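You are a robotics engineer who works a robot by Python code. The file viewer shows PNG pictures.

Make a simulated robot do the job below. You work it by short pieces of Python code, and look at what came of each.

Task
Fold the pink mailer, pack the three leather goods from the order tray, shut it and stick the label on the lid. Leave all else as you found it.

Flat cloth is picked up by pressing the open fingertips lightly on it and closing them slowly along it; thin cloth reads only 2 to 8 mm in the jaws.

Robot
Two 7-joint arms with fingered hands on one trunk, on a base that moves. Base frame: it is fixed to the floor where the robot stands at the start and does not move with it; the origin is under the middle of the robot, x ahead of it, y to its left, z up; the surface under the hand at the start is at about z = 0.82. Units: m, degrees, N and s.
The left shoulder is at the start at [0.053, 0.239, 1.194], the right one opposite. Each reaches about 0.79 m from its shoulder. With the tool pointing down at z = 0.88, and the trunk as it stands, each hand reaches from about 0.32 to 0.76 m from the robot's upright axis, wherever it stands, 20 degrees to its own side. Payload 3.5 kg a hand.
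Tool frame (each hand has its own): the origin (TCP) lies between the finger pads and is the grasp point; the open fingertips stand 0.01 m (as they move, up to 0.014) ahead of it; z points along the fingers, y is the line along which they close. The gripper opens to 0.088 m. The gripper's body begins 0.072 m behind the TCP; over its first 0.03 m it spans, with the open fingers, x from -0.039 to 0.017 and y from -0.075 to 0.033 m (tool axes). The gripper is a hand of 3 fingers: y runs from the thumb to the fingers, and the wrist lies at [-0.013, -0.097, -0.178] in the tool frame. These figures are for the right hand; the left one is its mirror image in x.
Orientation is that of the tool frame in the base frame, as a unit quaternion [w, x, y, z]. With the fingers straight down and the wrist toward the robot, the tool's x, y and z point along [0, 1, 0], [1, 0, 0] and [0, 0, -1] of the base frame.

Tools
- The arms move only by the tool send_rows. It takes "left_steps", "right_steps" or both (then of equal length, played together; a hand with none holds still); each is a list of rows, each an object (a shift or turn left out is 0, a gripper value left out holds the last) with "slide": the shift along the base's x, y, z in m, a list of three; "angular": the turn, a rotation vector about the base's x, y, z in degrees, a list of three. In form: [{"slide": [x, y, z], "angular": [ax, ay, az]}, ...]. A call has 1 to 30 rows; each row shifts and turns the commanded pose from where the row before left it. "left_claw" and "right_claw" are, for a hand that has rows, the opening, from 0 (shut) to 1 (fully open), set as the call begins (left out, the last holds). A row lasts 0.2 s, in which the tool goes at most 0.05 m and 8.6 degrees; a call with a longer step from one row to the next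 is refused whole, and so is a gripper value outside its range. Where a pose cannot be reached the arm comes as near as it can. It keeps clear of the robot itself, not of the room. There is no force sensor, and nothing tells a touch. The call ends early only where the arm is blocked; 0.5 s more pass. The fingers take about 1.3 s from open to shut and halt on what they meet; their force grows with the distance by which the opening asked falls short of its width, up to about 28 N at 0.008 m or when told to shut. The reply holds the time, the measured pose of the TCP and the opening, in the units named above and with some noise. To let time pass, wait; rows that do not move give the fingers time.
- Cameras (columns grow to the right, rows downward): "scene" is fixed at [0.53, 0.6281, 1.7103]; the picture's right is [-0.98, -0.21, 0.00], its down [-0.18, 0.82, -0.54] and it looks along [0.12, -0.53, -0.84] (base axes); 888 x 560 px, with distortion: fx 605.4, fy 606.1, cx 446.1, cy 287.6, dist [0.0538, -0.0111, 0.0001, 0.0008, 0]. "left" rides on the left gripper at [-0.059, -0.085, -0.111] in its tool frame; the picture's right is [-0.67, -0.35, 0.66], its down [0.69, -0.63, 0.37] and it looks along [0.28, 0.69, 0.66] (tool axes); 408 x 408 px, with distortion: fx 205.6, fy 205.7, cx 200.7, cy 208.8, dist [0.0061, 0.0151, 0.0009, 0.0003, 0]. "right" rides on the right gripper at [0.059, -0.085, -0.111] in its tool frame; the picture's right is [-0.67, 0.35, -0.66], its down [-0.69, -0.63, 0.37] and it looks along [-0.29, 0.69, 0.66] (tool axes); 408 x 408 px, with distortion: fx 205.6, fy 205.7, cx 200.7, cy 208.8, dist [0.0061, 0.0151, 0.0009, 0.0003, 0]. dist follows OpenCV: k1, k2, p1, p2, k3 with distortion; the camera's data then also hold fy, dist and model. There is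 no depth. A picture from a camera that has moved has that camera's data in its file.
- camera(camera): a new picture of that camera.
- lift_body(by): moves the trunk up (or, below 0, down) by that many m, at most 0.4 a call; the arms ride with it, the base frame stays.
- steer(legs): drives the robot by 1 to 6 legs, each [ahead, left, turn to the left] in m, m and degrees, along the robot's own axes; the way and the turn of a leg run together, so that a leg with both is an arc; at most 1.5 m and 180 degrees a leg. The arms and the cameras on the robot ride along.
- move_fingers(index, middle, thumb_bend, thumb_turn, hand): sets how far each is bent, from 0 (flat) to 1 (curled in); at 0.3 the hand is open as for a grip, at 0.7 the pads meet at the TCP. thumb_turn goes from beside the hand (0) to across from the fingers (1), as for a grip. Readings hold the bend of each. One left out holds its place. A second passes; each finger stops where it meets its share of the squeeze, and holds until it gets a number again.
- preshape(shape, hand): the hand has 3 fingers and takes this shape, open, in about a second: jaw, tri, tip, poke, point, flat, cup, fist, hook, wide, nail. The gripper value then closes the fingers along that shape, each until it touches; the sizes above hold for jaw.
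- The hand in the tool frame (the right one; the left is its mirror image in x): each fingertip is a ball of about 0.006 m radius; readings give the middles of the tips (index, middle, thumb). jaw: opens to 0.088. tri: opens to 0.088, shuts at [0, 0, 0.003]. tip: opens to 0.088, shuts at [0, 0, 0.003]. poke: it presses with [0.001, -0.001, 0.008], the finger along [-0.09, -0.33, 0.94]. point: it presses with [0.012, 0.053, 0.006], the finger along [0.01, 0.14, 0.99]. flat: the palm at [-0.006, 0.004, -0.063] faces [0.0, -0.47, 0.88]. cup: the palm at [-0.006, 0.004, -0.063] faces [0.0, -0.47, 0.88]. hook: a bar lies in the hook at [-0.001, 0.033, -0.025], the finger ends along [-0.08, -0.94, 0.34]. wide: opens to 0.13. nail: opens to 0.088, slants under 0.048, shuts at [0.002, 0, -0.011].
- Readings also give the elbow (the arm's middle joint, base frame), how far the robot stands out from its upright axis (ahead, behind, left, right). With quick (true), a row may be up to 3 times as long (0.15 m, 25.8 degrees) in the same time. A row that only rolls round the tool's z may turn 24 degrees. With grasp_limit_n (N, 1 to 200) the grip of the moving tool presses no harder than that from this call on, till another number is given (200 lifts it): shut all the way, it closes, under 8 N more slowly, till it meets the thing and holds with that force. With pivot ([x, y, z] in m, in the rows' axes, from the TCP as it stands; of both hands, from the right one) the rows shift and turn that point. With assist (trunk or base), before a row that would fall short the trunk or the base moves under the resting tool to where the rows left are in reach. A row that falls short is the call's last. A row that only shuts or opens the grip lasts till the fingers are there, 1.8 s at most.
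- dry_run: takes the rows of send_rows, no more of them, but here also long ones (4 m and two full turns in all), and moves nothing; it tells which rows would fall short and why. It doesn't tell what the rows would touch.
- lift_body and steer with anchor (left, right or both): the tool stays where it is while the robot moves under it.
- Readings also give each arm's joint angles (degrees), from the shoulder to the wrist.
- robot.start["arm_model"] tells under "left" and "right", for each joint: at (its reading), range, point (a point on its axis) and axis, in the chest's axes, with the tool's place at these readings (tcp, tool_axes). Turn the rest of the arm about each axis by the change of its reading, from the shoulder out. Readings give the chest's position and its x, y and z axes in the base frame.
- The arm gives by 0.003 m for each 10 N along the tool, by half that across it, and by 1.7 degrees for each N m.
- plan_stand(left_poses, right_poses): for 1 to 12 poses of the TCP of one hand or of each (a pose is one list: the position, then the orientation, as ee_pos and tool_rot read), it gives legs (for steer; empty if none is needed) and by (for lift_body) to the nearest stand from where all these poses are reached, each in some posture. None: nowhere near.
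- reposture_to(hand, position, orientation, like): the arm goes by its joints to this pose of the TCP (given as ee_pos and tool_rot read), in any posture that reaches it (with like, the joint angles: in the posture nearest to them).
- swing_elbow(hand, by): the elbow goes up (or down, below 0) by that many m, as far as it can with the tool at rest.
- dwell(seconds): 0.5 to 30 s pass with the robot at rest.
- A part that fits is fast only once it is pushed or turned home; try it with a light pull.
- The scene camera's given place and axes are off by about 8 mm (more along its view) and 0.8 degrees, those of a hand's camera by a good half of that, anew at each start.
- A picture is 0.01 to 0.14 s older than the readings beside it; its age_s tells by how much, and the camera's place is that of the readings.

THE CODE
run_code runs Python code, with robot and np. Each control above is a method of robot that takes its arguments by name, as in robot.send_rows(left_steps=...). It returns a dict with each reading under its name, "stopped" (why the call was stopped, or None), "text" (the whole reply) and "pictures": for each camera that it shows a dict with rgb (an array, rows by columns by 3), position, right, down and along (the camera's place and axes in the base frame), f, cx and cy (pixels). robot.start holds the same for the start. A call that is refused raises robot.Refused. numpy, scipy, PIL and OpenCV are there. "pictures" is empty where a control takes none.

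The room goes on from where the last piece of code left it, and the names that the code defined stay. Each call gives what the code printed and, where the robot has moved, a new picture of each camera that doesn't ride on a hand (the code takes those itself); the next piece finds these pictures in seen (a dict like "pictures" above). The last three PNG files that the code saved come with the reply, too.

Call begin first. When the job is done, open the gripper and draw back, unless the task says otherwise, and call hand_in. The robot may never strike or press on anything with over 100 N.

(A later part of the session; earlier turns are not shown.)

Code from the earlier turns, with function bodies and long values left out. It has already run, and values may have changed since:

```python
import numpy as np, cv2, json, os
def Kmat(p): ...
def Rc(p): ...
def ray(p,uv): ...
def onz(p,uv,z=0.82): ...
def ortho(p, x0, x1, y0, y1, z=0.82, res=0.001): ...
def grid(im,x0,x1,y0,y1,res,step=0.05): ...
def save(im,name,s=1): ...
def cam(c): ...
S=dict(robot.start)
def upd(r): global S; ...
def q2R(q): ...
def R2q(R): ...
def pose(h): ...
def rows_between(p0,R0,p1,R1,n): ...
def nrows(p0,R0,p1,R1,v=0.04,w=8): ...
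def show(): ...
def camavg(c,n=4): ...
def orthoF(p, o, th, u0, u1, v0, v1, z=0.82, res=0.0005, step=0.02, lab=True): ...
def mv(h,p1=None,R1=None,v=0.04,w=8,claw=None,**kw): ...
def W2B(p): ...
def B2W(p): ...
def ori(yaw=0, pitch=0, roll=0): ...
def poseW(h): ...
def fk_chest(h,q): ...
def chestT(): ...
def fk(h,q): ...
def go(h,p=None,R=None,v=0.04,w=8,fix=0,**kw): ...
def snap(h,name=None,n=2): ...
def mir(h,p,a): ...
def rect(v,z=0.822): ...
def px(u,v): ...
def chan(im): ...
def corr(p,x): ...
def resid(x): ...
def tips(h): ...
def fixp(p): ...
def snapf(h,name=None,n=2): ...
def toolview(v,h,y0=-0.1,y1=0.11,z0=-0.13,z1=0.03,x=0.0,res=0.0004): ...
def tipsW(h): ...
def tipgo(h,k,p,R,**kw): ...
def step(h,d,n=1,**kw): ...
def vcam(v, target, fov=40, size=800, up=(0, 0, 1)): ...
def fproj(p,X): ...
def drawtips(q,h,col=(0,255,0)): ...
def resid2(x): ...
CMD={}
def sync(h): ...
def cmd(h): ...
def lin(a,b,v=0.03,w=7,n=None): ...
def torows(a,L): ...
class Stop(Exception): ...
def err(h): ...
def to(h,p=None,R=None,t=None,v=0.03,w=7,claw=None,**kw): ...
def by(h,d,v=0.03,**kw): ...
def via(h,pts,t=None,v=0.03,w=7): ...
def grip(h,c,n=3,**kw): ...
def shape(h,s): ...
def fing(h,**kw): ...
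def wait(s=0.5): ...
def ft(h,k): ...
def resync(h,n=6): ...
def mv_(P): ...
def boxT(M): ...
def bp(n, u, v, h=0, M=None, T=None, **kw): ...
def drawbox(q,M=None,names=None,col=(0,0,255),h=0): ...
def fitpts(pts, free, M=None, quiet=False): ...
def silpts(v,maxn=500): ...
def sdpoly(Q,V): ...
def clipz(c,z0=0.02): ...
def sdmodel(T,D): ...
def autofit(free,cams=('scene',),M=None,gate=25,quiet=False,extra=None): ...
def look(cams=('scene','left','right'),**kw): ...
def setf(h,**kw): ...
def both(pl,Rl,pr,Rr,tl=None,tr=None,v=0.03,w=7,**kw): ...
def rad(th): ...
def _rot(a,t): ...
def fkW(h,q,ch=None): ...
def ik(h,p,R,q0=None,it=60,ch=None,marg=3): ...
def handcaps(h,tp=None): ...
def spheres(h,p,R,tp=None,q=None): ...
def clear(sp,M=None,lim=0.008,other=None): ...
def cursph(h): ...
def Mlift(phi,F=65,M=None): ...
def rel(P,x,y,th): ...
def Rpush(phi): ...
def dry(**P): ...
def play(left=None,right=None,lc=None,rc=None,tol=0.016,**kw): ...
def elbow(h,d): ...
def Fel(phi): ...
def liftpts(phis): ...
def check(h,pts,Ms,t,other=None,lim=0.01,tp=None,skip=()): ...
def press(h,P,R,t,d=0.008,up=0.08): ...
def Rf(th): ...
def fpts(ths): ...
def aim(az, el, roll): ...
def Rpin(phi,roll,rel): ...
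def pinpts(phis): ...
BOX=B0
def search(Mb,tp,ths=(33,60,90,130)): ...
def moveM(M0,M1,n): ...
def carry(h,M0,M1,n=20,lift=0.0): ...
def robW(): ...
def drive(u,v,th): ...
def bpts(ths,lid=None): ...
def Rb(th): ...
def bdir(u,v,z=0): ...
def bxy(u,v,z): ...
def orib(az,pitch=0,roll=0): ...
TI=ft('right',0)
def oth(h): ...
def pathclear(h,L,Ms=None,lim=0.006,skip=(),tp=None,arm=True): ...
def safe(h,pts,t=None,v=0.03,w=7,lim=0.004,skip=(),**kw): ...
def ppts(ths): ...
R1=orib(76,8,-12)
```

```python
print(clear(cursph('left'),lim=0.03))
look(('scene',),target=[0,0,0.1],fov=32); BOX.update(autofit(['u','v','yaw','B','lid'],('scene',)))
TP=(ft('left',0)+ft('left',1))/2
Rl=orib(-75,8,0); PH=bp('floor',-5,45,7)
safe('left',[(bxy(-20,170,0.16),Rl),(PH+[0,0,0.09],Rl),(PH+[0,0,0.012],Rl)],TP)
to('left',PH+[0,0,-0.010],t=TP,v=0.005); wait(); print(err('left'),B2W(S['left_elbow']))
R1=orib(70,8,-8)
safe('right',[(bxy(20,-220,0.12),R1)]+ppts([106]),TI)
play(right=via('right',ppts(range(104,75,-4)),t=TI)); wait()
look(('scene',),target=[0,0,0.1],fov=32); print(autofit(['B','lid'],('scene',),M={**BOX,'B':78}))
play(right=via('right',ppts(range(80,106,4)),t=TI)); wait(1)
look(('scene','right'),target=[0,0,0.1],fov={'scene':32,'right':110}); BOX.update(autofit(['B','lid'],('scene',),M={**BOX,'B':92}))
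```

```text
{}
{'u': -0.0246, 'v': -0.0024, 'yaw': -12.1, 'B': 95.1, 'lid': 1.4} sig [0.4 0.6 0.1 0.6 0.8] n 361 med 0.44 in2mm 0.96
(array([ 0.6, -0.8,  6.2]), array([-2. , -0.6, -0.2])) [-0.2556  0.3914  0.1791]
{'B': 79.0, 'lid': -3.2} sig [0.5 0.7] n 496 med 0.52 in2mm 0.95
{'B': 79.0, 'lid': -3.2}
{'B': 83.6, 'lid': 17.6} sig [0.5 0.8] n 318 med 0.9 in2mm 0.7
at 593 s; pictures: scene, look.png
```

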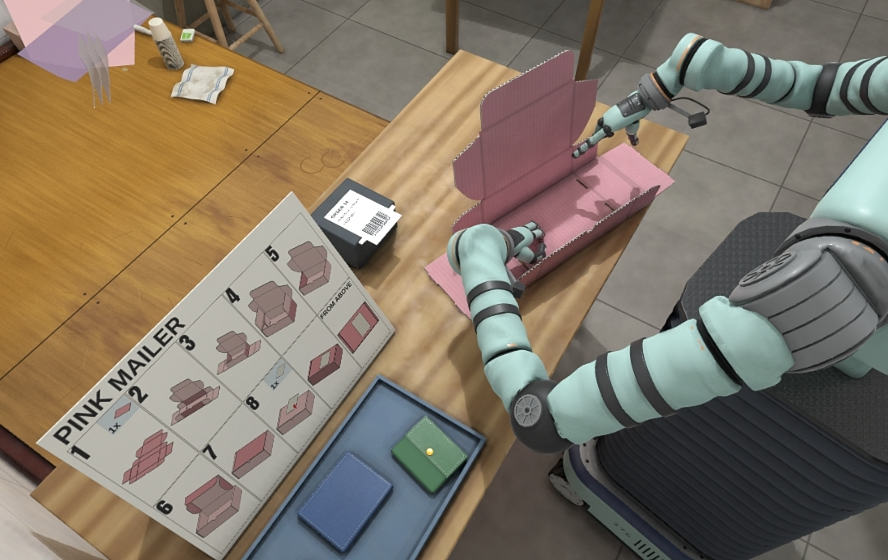

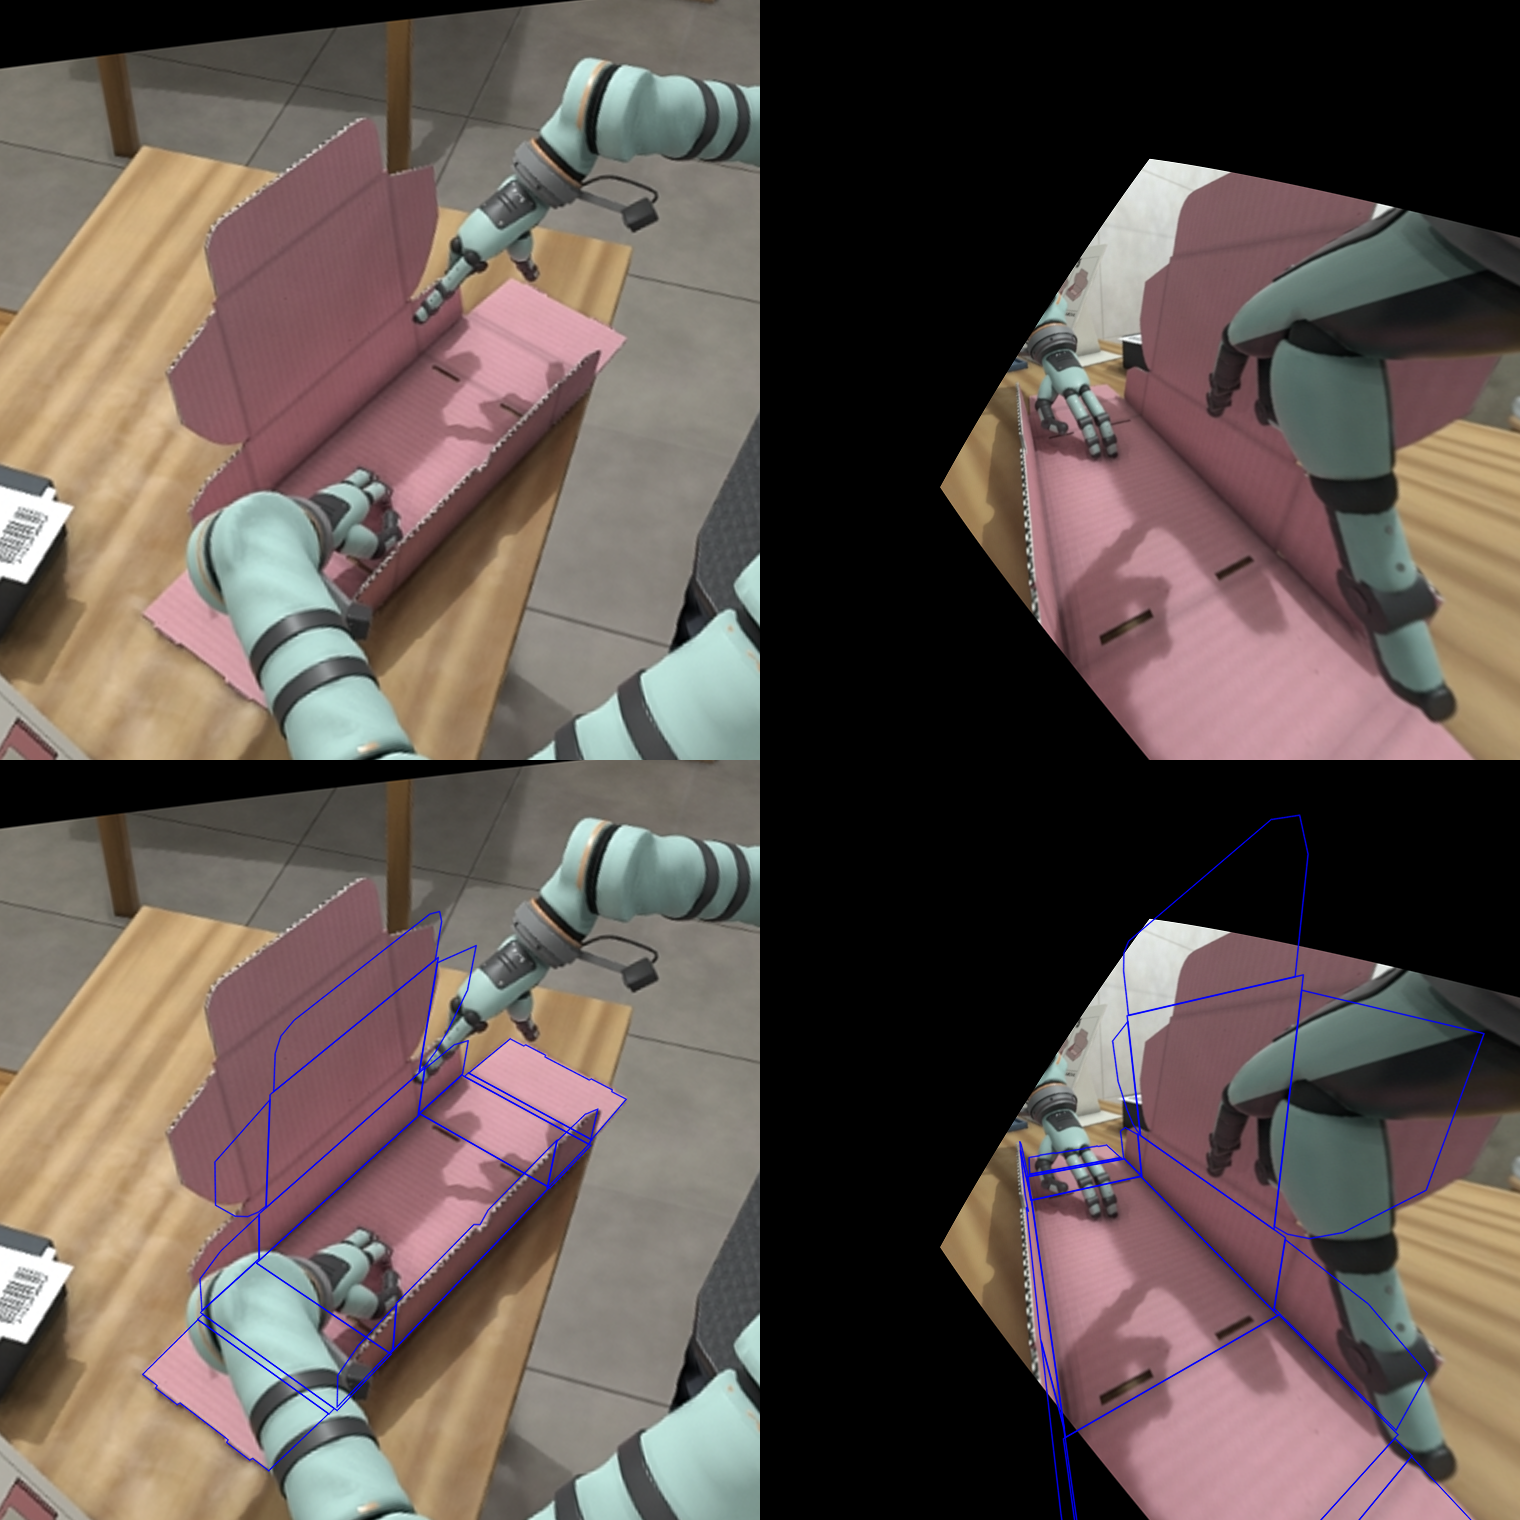

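```python
BOX.update(B=82,lid=0); BOX.update(autofit(['B','lid'],('scene',)))
# nudge with the index behind the right side flap's root
R2=orib(100,10,0)
def npts(ths): return [(bp('DR',200,-148,-7,B=th),R2) for th in ths]
safe('right',[(bxy(30,-200,0.125),R1),(bxy(115,-200,0.125),R2)]+npts([75]),TI)
play(right=via('right',npts(range(78,93,2)),t=TI)); wait()
look(('scene',),target=[0,0,0.1],fov=32); print(autofit(['B','lid'],('scene',),M={**BOX,'B':90}))
play(right=via('right',npts(range(90,74,-2)),t=TI)); wait(1)
look(('scene','right'),target=[0,0,0.1],fov={'scene':32,'right':110}); print(autofit(['B','lid'],('scene',),M={**BOX,'B':88}))
```

```text
{'B': 80.9, 'lid': 0.3} sig [0.4 0.6] n 491 med 0.45 in2mm 0.92
{'B': 92.2, 'lid': -0.9} sig [0.5 0.7] n 476 med 0.53 in2mm 0.96
{'B': 92.2, 'lid': -0.9}
{'B': 92.2, 'lid': -0.8} sig [0.5 0.7] n 444 med 0.57 in2mm 0.95
{'B': 92.2, 'lid': -0.8}
at 601 s; pictures: scene, look.png
```

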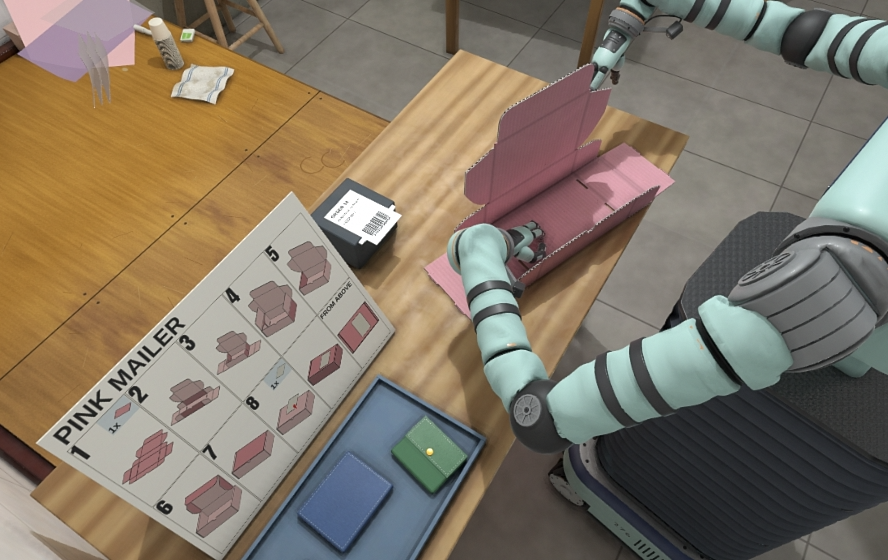

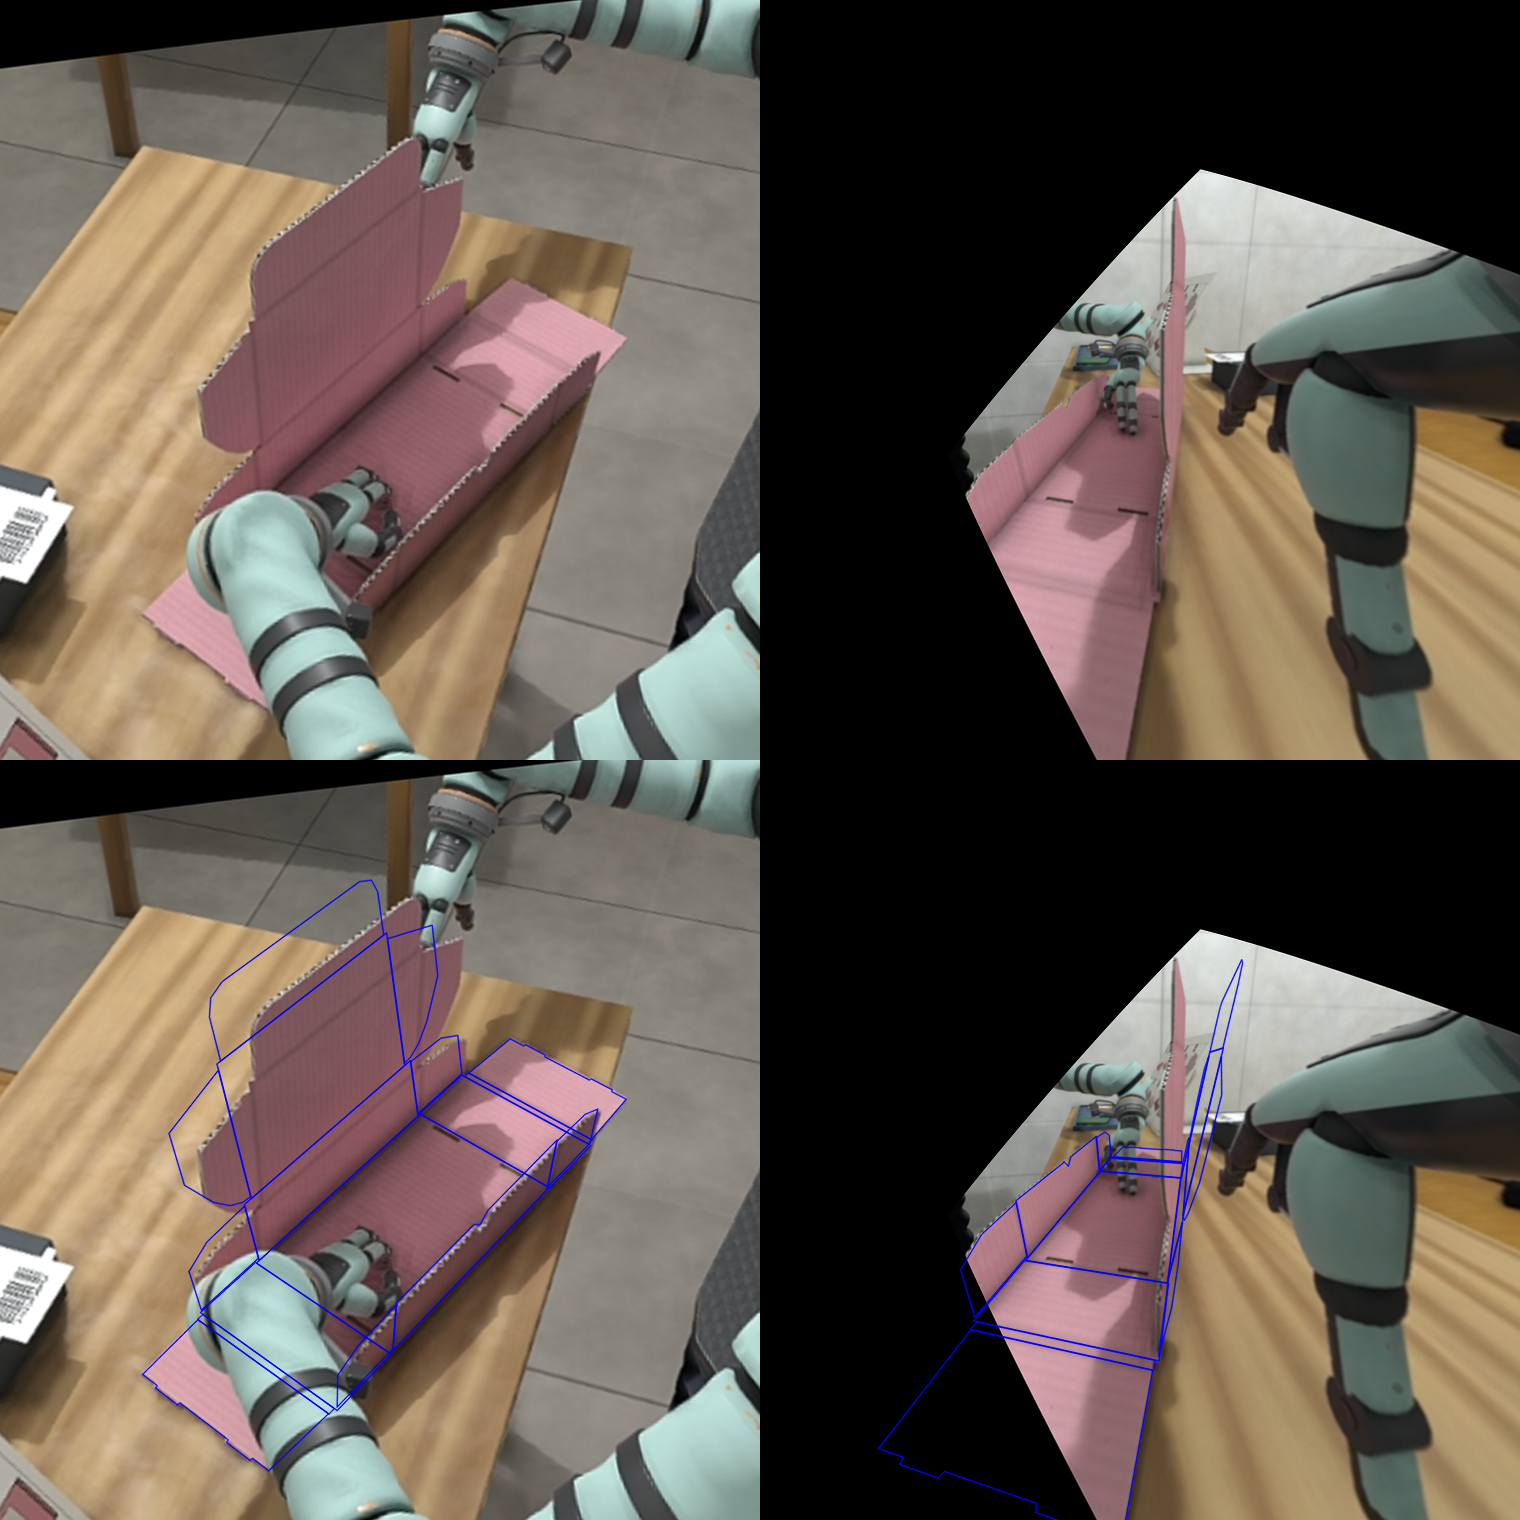

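```python
BOX.update(B=91.5,lid=0)
def earpts(n,ths,R,r=58,z=32):
    su=1 if n[0]=='B' else -1; sv=1 if n[1]=='L' else -1
    return [(bp(n,su*(74+z),sv*(112+r),-7,**{n:th}),R(th) if callable(R) else R) for th in ths]
Re=lambda th: orib(98-th*0.1,0,0)
ths=[-12,0,30,60,90,115,135]
check('right',earpts('BR',ths,Re),[{**BOX,'BR':max(t,0)} for t in ths],TI,cursph('left'),lim=0.01)
safe('right',[(bxy(105,-195,0.11),Re(0)),(bxy(100,-190,0.04),Re(0))]+earpts('BR',[-10],Re),TI)
play(right=via('right',earpts('BR',range(-4,135,6),Re),t=TI)); wait()
BOX['BR']=132
look(('scene','right'),target=bxy(20,-110,0.04),fov={'scene':20,'right':90},name='a.png')
play(right=via('right',earpts('BR',range(128,60,-6),Re),t=TI)); wait()
BOX['BR']=92
look(('scene','right'),target=bxy(20,-110,0.04),fov={'scene':20,'right':90})
```

```text
[ 0.033 -0.245  0.032] [ 45.  41. -32.  75. 115. -93. -40.] 0.0 {}
[ 0.019 -0.245  0.031] [ 42.  43. -32.  80. 114. -91. -37.] 0.0 {('index2', 'BR'): -0.4, ('index1', 'BR'): 6.0}
[-0.012 -0.234  0.031] [ 37.  46. -32.  91. 110. -86. -30.] 0.0 {('index2', 'BR'): -0.3, ('index1', 'BR'): 8.1}
[-0.035 -0.211  0.03 ] [ 34.  46. -33.  99. 104. -83. -23.] 0.0 {('index2', 'BR'): -0.1, ('index1', 'BR'): 9.5}
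[-0.043 -0.181  0.03 ] [ 34.  44. -35. 103.  97. -80. -15.] 0.0 {('index2', 'BR'): 0.1, ('index1', 'BR'): 9.7}
[-0.038 -0.156  0.03 ] [ 36.  41. -37. 103.  93. -79. -10.] 0.0 {('index2', 'BR'): 0.2, ('index1', 'BR'): 8.6}
[-0.027 -0.14   0.03 ] [ 38.  38. -38. 101.  90. -79.  -7.] 0.0 {('index2', 'BR'): 0.3, ('index1', 'BR'): 7.0, ('wr2', 'DR'): 8.7}
at 612 s; pictures: scene, a.png, look.png
```

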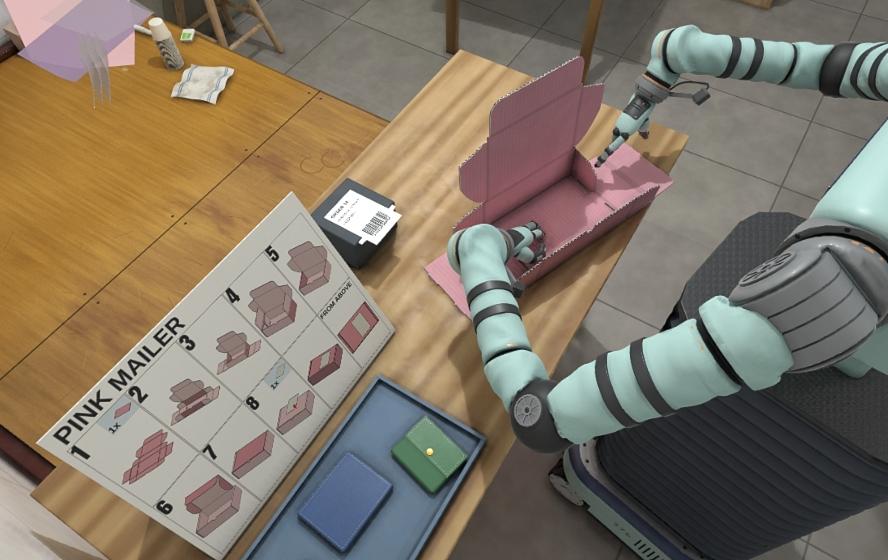

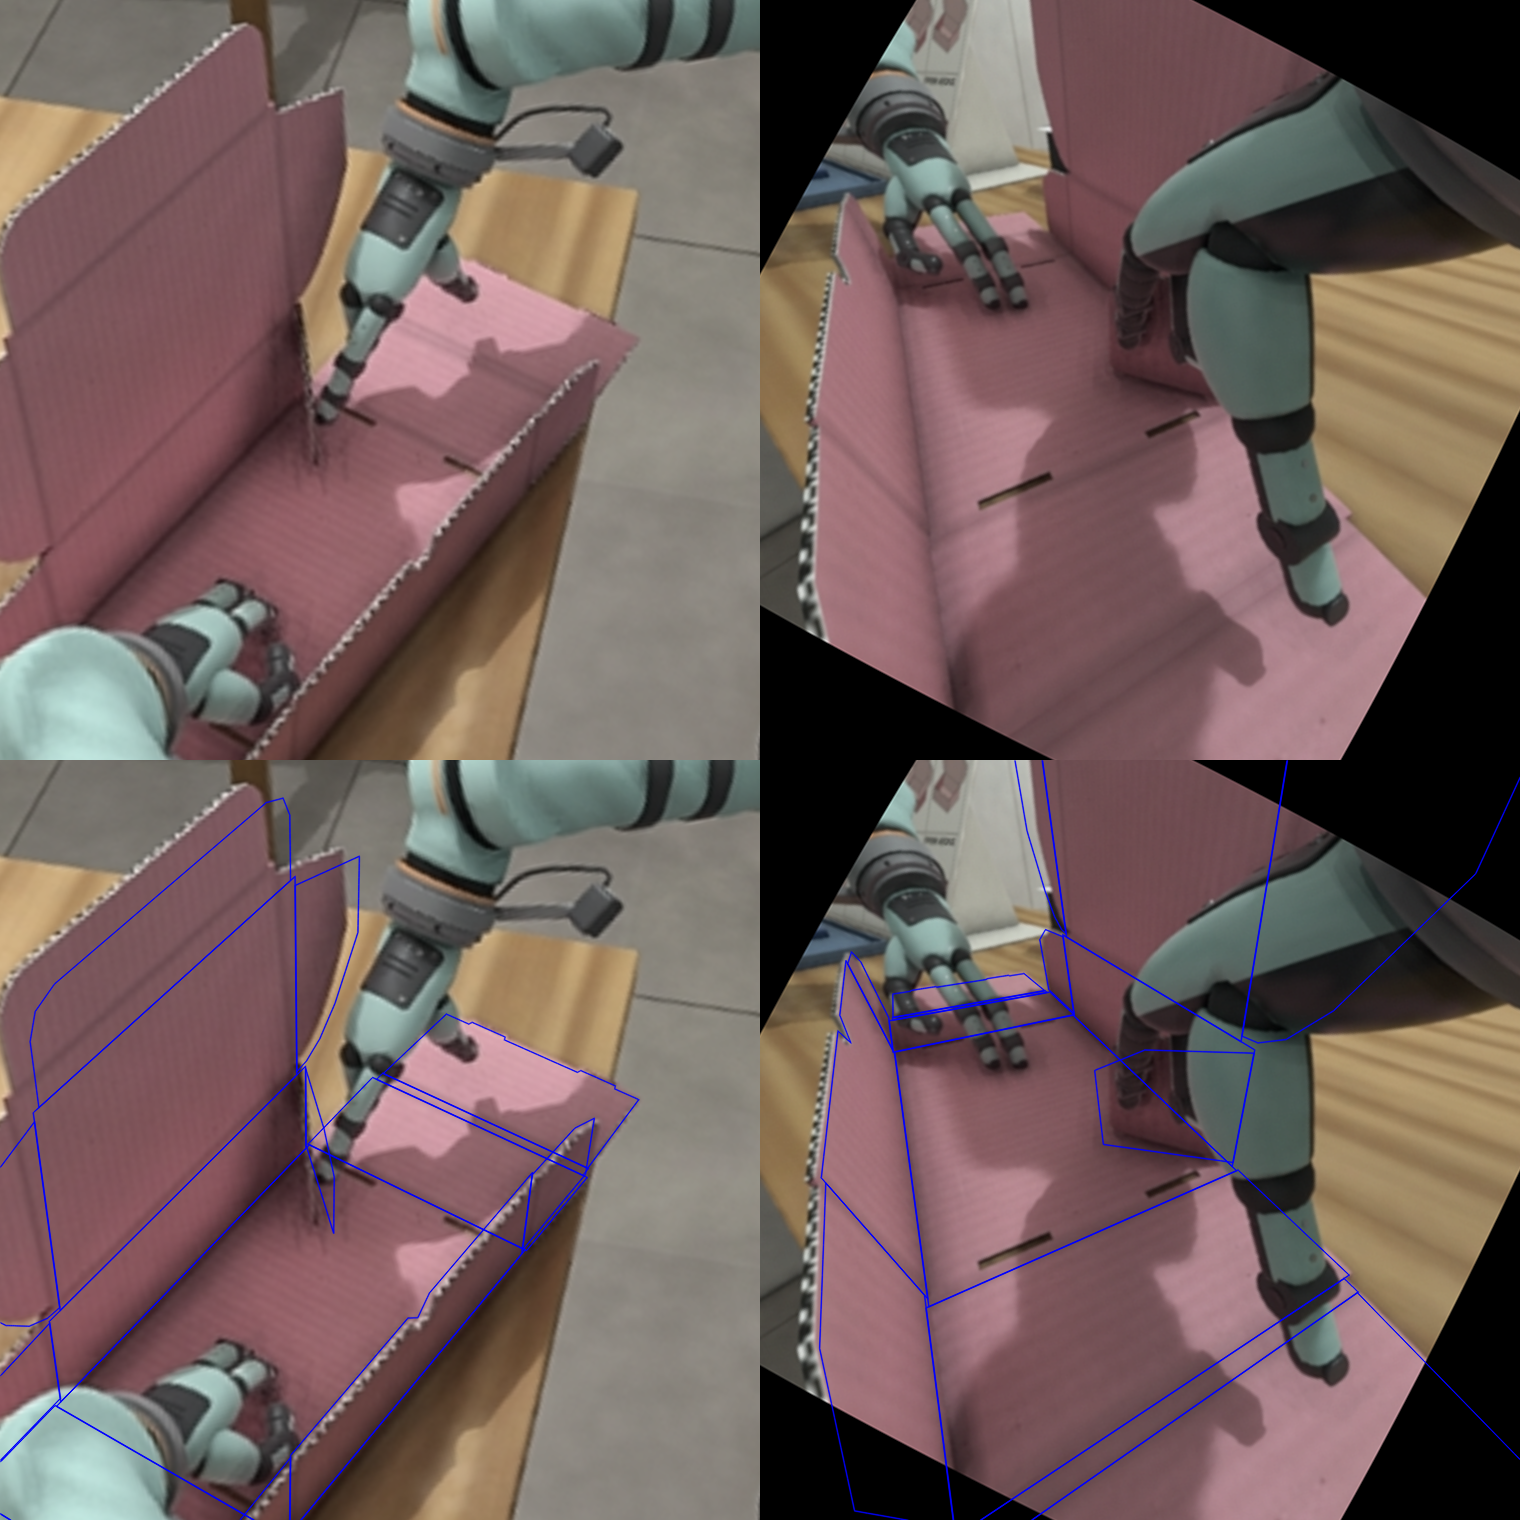

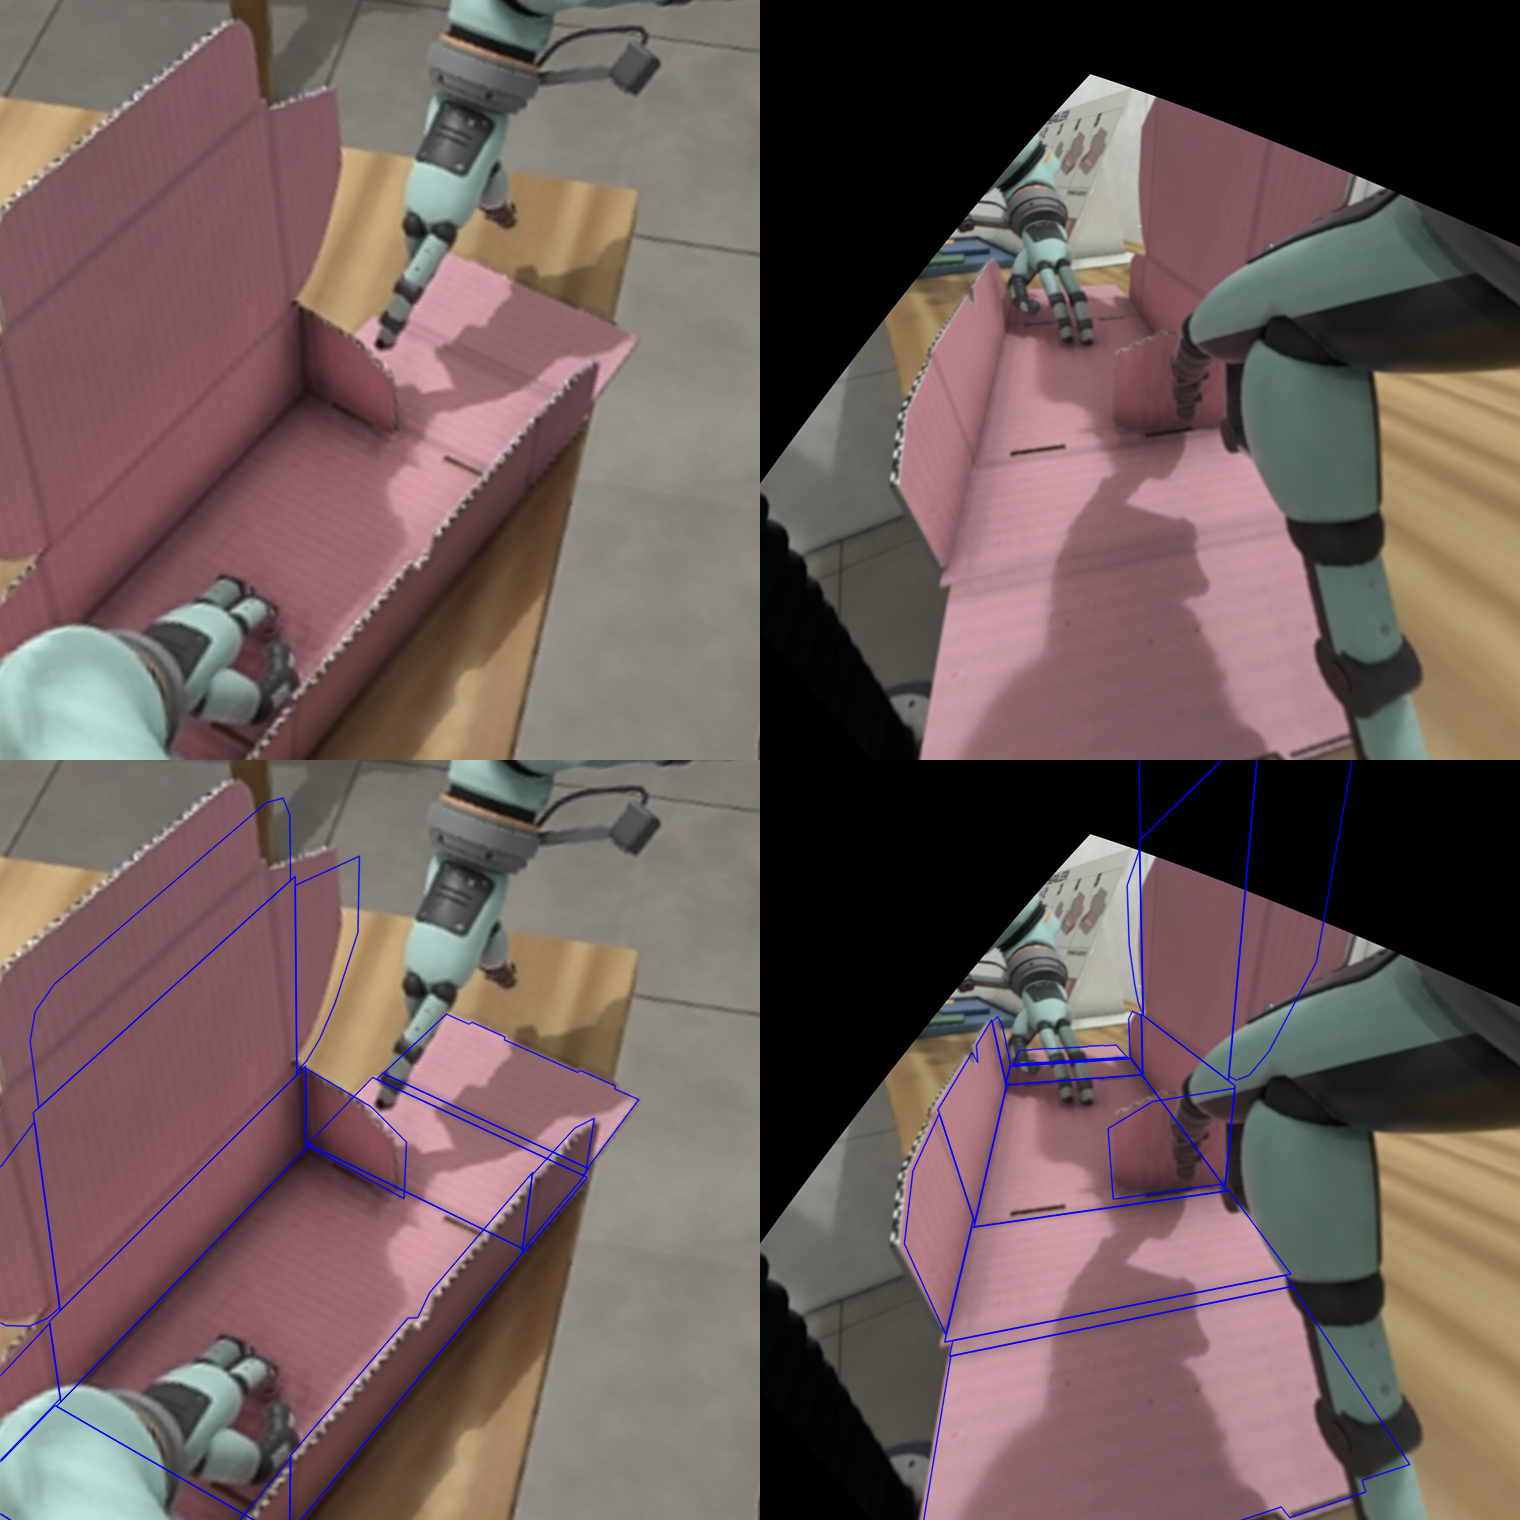

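```python
BOX.update(BR=94); BOX.update(autofit(['B','lid'],('scene',),M={**BOX,'B':86}))
Re=lambda th: orib(78+th*0.05,0,0)
ths=[-12,0,30,60,90,115,138]
check('right',earpts('FR',ths,Re),[{**BOX,'FR':max(t,0)} for t in ths],TI,cursph('left'),lim=0.01)
safe('right',[(bxy(10,-200,0.045),Re(0)),(bxy(-95,-205,0.045),Re(0))]+earpts('FR',[-12],Re),TI)
play(right=via('right',earpts('FR',range(-6,139,6),Re),t=TI)); wait()
BOX['FR']=136
look(('scene','right'),target=bxy(-20,-110,0.04),fov={'scene':20,'right':90},name='a.png')
play(right=via('right',earpts('FR',range(132,60,-6),Re),t=TI)); wait()
BOX['FR']=94
look(('scene','right'),target=bxy(-20,-110,0.04),fov={'scene':20,'right':90})
```

```text
{'B': 86.4, 'lid': 0.2} sig [0.4 0.6] n 480 med 0.5 in2mm 0.92
[-0.172 -0.202  0.03 ] [ 10.  54. -30. 133.  79. -74.   4.] 0.0 {('index2', 'FR'): 1.3}
[-0.16  -0.208  0.031] [ 12.  55. -29. 130.  81. -73.   2.] 0.0 {('index2', 'FR'): -6.9, ('index1', 'FR'): 6.3}
[-0.128 -0.21   0.032] [ 17.  54. -30. 124.  86. -74.  -2.] 0.0 {('index2', 'FR'): -6.6, ('index1', 'FR'): 7.9}
[-0.1   -0.197  0.033] [ 23.  50. -33. 118.  88. -76.  -3.] 0.0 {('index2', 'FR'): -6.4, ('index1', 'FR'): 9.4}
[-0.081 -0.173  0.034] [ 28.  46. -35. 114.  88. -78.  -2.] 0.0 {('index2', 'FR'): -4.5, ('index2', 'BR'): 8.4}
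[-0.077 -0.148  0.034] [ 31.  43. -38. 113.  86. -79.  -0.] 0.0 {('index2', 'FR'): -0.0}
[-0.083 -0.126  0.033] [ 32.  40. -40. 113.  84. -80.   2.] 0.0 {('index2', 'FR'): 4.1}
NOT CLEAR {('index2', 'FR'): (1.3, 7)} 8
Traceback (most recent call last):
  File "code74", line 6, in <module>
    safe('right',[(bxy(10,-200,0.045),Re(0)),(bxy(-95,-205,0.045),Re(0))]+earpts('FR',[-12],Re),TI)
    ~~~~^^^^^^^^^^^^^^^^^^^^^^^^^^^^^^^^^^^^^^^^^^^^^^^^^^^^^^^^^^^^^^^^^^^^^^^^^^^^^^^^^^^^^^^^^^^
  File "code68", line 18, in safe
    if c: print('NOT CLEAR',c,len(L2)); raise Stop('clear')
                                        ^^^^^^^^^^^^^^^^^^^
Stop: clear
at 612 s; pictures: none, as the robot has not moved
```

```python
print(S['right_fingertips'],TI,S['right_bend'])
print(setf('right',index=0.22)); 
TI=np.array([0.007,0.059,-0.002])
safe('right',[(bxy(10,-200,0.045),Re(0)),(bxy(-100,-205,0.045),Re(0))]+earpts('FR',[-18],Re),TI)
play(right=via('right',earpts('FR',range(-12,139,6),Re),t=TI)); wait(); print(S['right_fingertips'])
BOX['FR']=136
look(('scene','right'),target=bxy(-20,-110,0.04),fov={'scene':20,'right':90},name='a.png')
play(right=via('right',earpts('FR',range(132,60,-6),Re),t=TI)); wait(); print(S['right_fingertips'])
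BOX['FR']=94
look(('scene','right'),target=bxy(-20,-110,0.04),fov={'scene':20,'right':90})
```

```text
[[-0.0038, 0.0649, -0.0076], [-0.0078, -0.006, -0.0478], [0.0014, -0.0662, -0.0061]] [ 0.0055  0.0591 -0.0017] [0.18, 1.0, 0.02, 0.95]
([0.22, 1.0, 0.02, 0.95], [[0.0057, 0.059, -0.0019], [-0.0078, -0.006, -0.0478], [0.0014, -0.0662, -0.0061]])
[[0.0143, 0.0696, -0.0099], [-0.0078, -0.006, -0.0478], [0.0014, -0.0662, -0.0061]]
[[0.0157, 0.0722, -0.0122], [-0.0078, -0.006, -0.0478], [0.0014, -0.0662, -0.0061]]
at 626 s; pictures: scene, a.png, look.png
```

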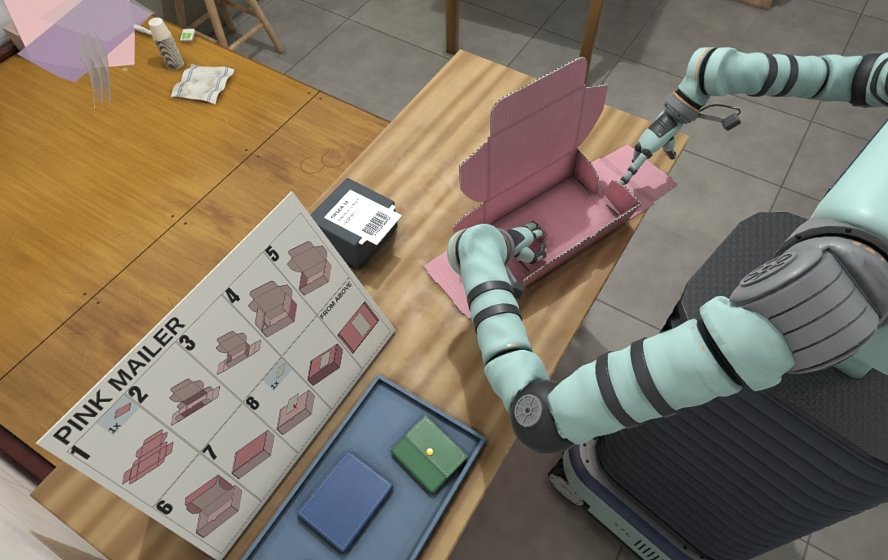

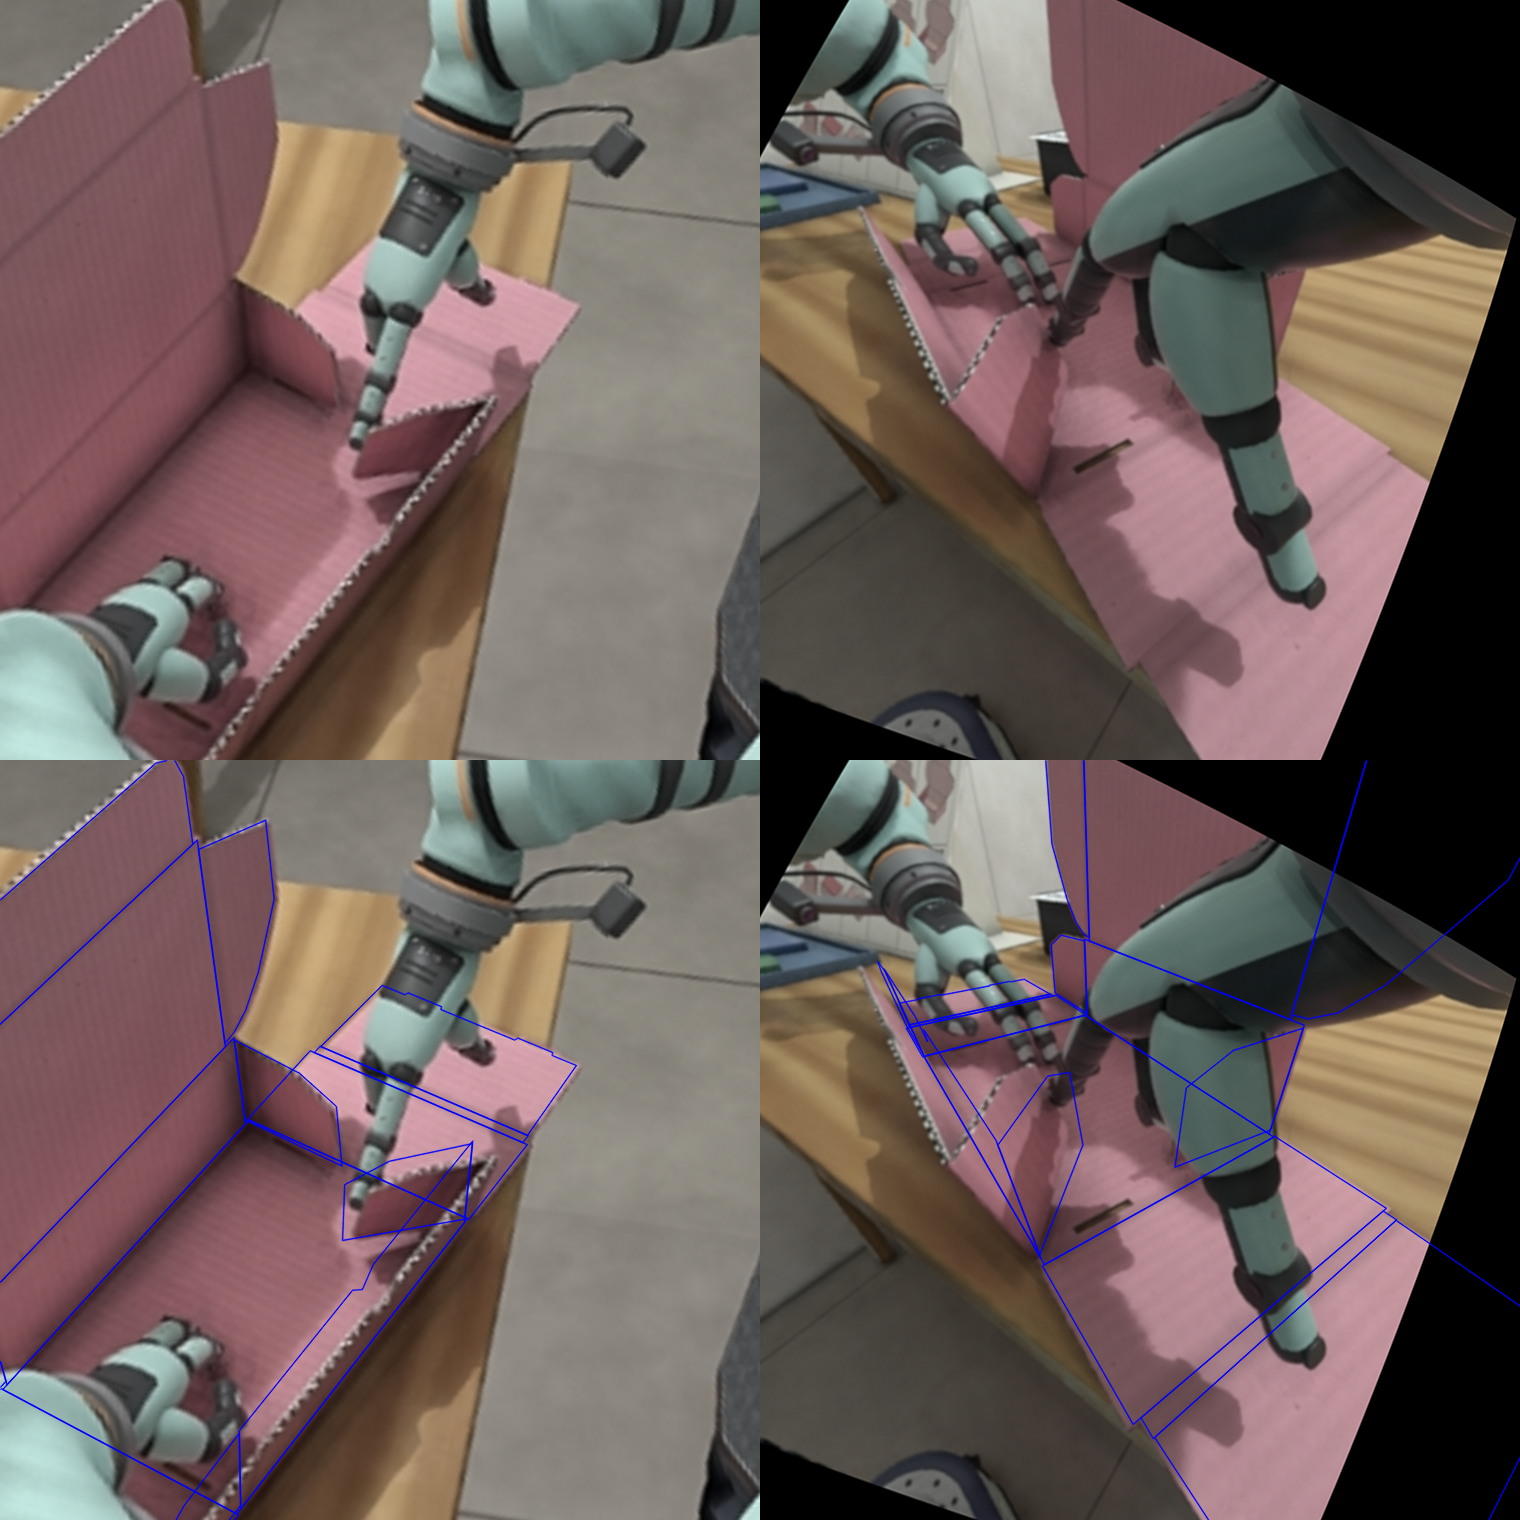

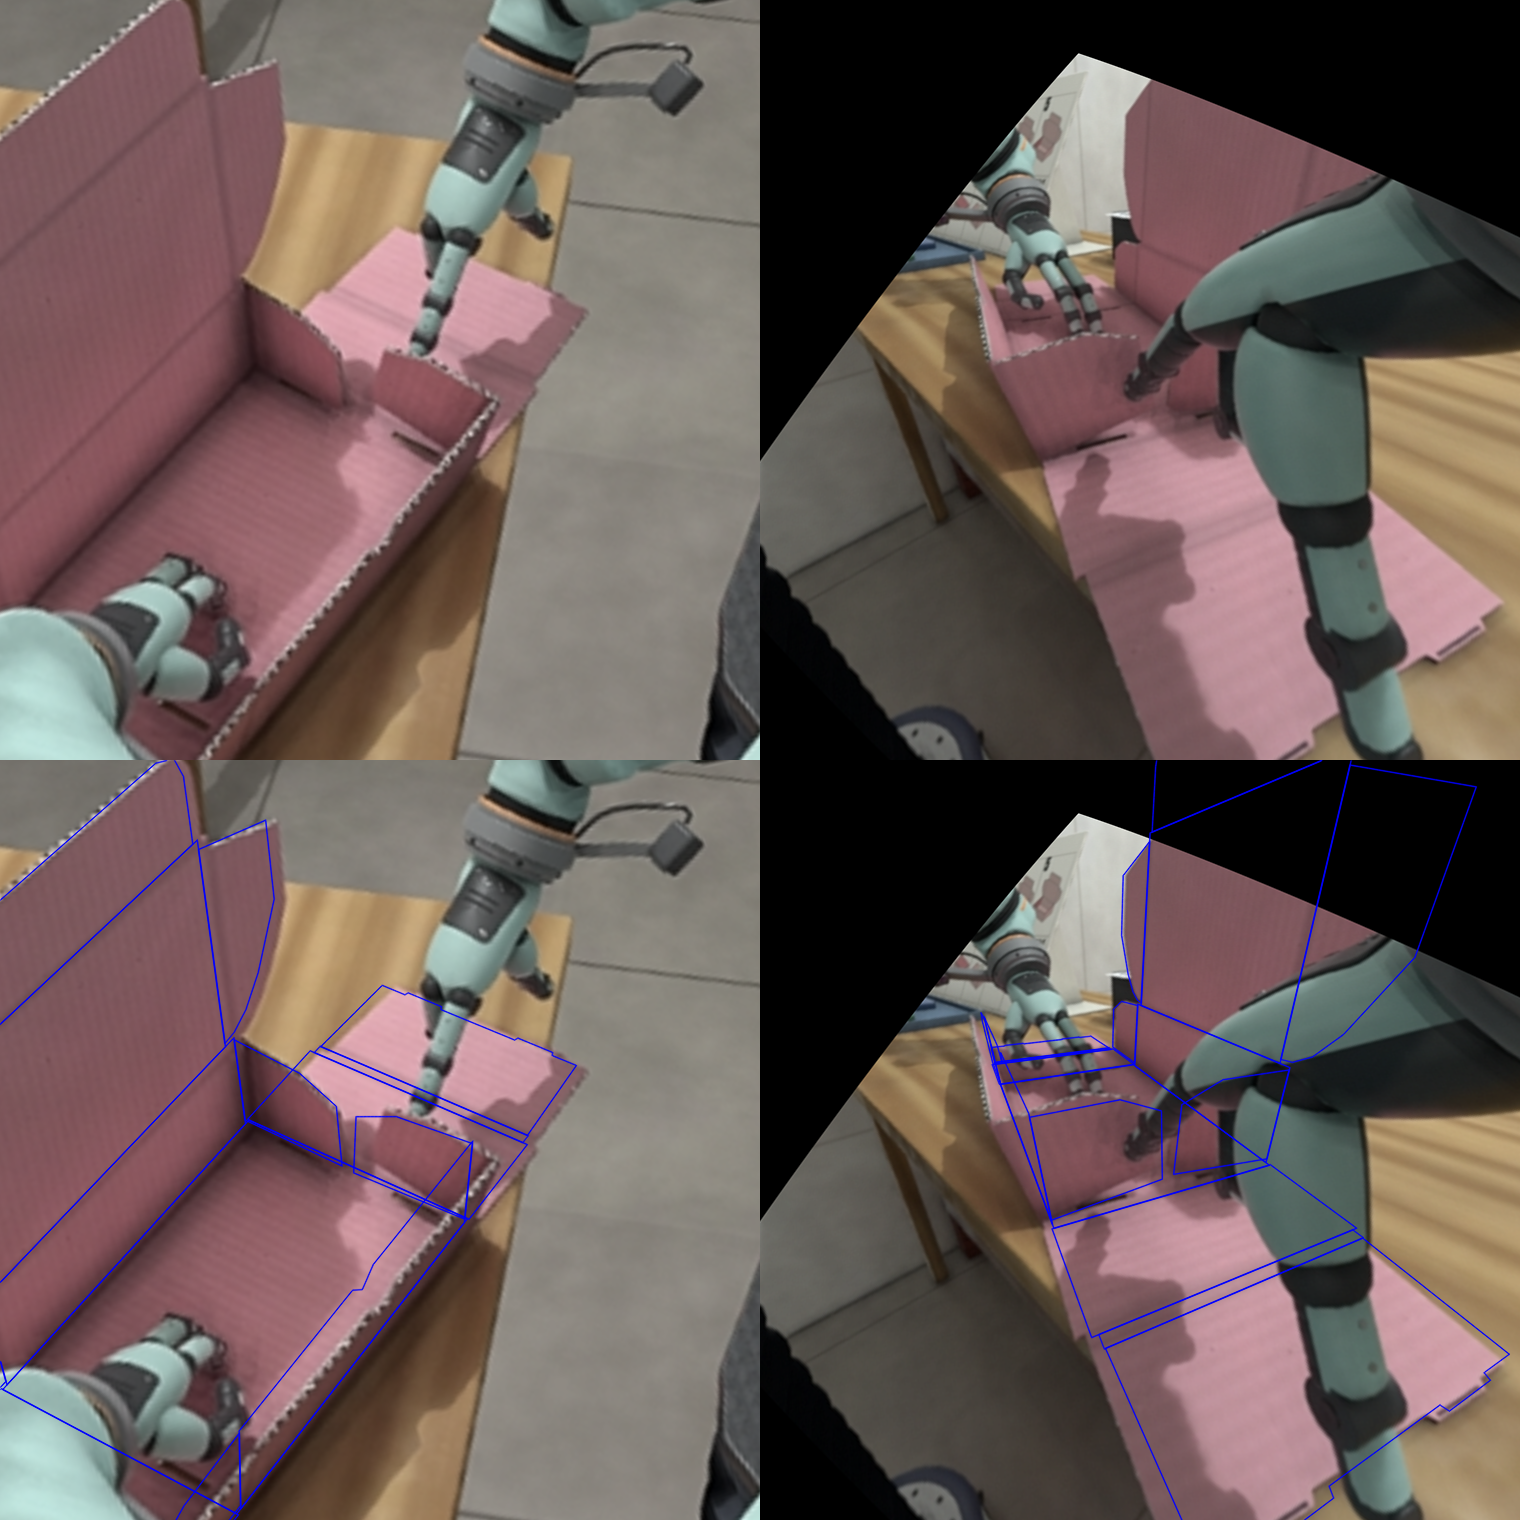

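```python
BOX.update(F=77,FR=97); BOX.update(autofit(['u','v','yaw','B'],('scene',)))
by('right',bdir(0,-0.02,0.055))
shape('right','point'); TI=np.array([0.0107,0.0545,-0.0004]); print(S['right_fingertips'])
Rq=orib(55,0,0)
def wpts(ths): return [(bp('F',-126,-85,-7,F=th),Rq) for th in ths]
safe('right',[(bxy(-110,-130,0.10),Rq)]+wpts([62]),TI)
play(right=via('right',wpts(range(66,95,3)),t=TI)); wait(1)
play(right=via('right',wpts(range(90,65,-3)),t=TI)); wait()
print(S['right_fingertips'])
safe('right',[(bxy(-110,-130,0.10),Rq),(bxy(0,-150,0.13),orib(85,-10,0))],TI); wait()
BOX['F']=87
look(('scene','right'),target=bxy(0,-110,0.03),fov={'scene':20,'right':70})
```

```text
{'u': -0.0265, 'v': -0.0015, 'yaw': -13.4, 'B': 86.5} sig [0.5 0.4 0.1 0.1] n 266 med 0.47 in2mm 0.91
[[0.0113, 0.055, -0.0014], [-0.0077, -0.0062, -0.0464], [0.0158, 0.0279, -0.0229]]
right hand would fall short: row 3, 4 (row 3: joint 4 at its end (1 is at the shoulder); short by 0.009 m and 2.0 degrees; another posture of the arm reaches the last pose; with assist the robot looks for a place from which the rows are in reach)
right fingertips at the last pose, as now bent (base frame): [[0.357, -0.113, 0.865], [0.302, -0.146, 0.91], [0.33, -0.115, 0.887]]
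Traceback (most recent call last):
  File "code76", line 7, in <module>
    safe('right',[(bxy(-110,-130,0.10),Rq)]+wpts([62]),TI)
    ~~~~^^^^^^^^^^^^^^^^^^^^^^^^^^^^^^^^^^^^^^^^^^^^^^^^^^
  File "code68", line 19, in safe
    return play(**{h:L2},**kw)
  File "code40", line 11, in play
    if 'every row is in reach' not in t: print(t); raise Stop('dry run')
                                                   ^^^^^^^^^^^^^^^^^^^^^
Stop: dry run
at 629 s; pictures: scene
```

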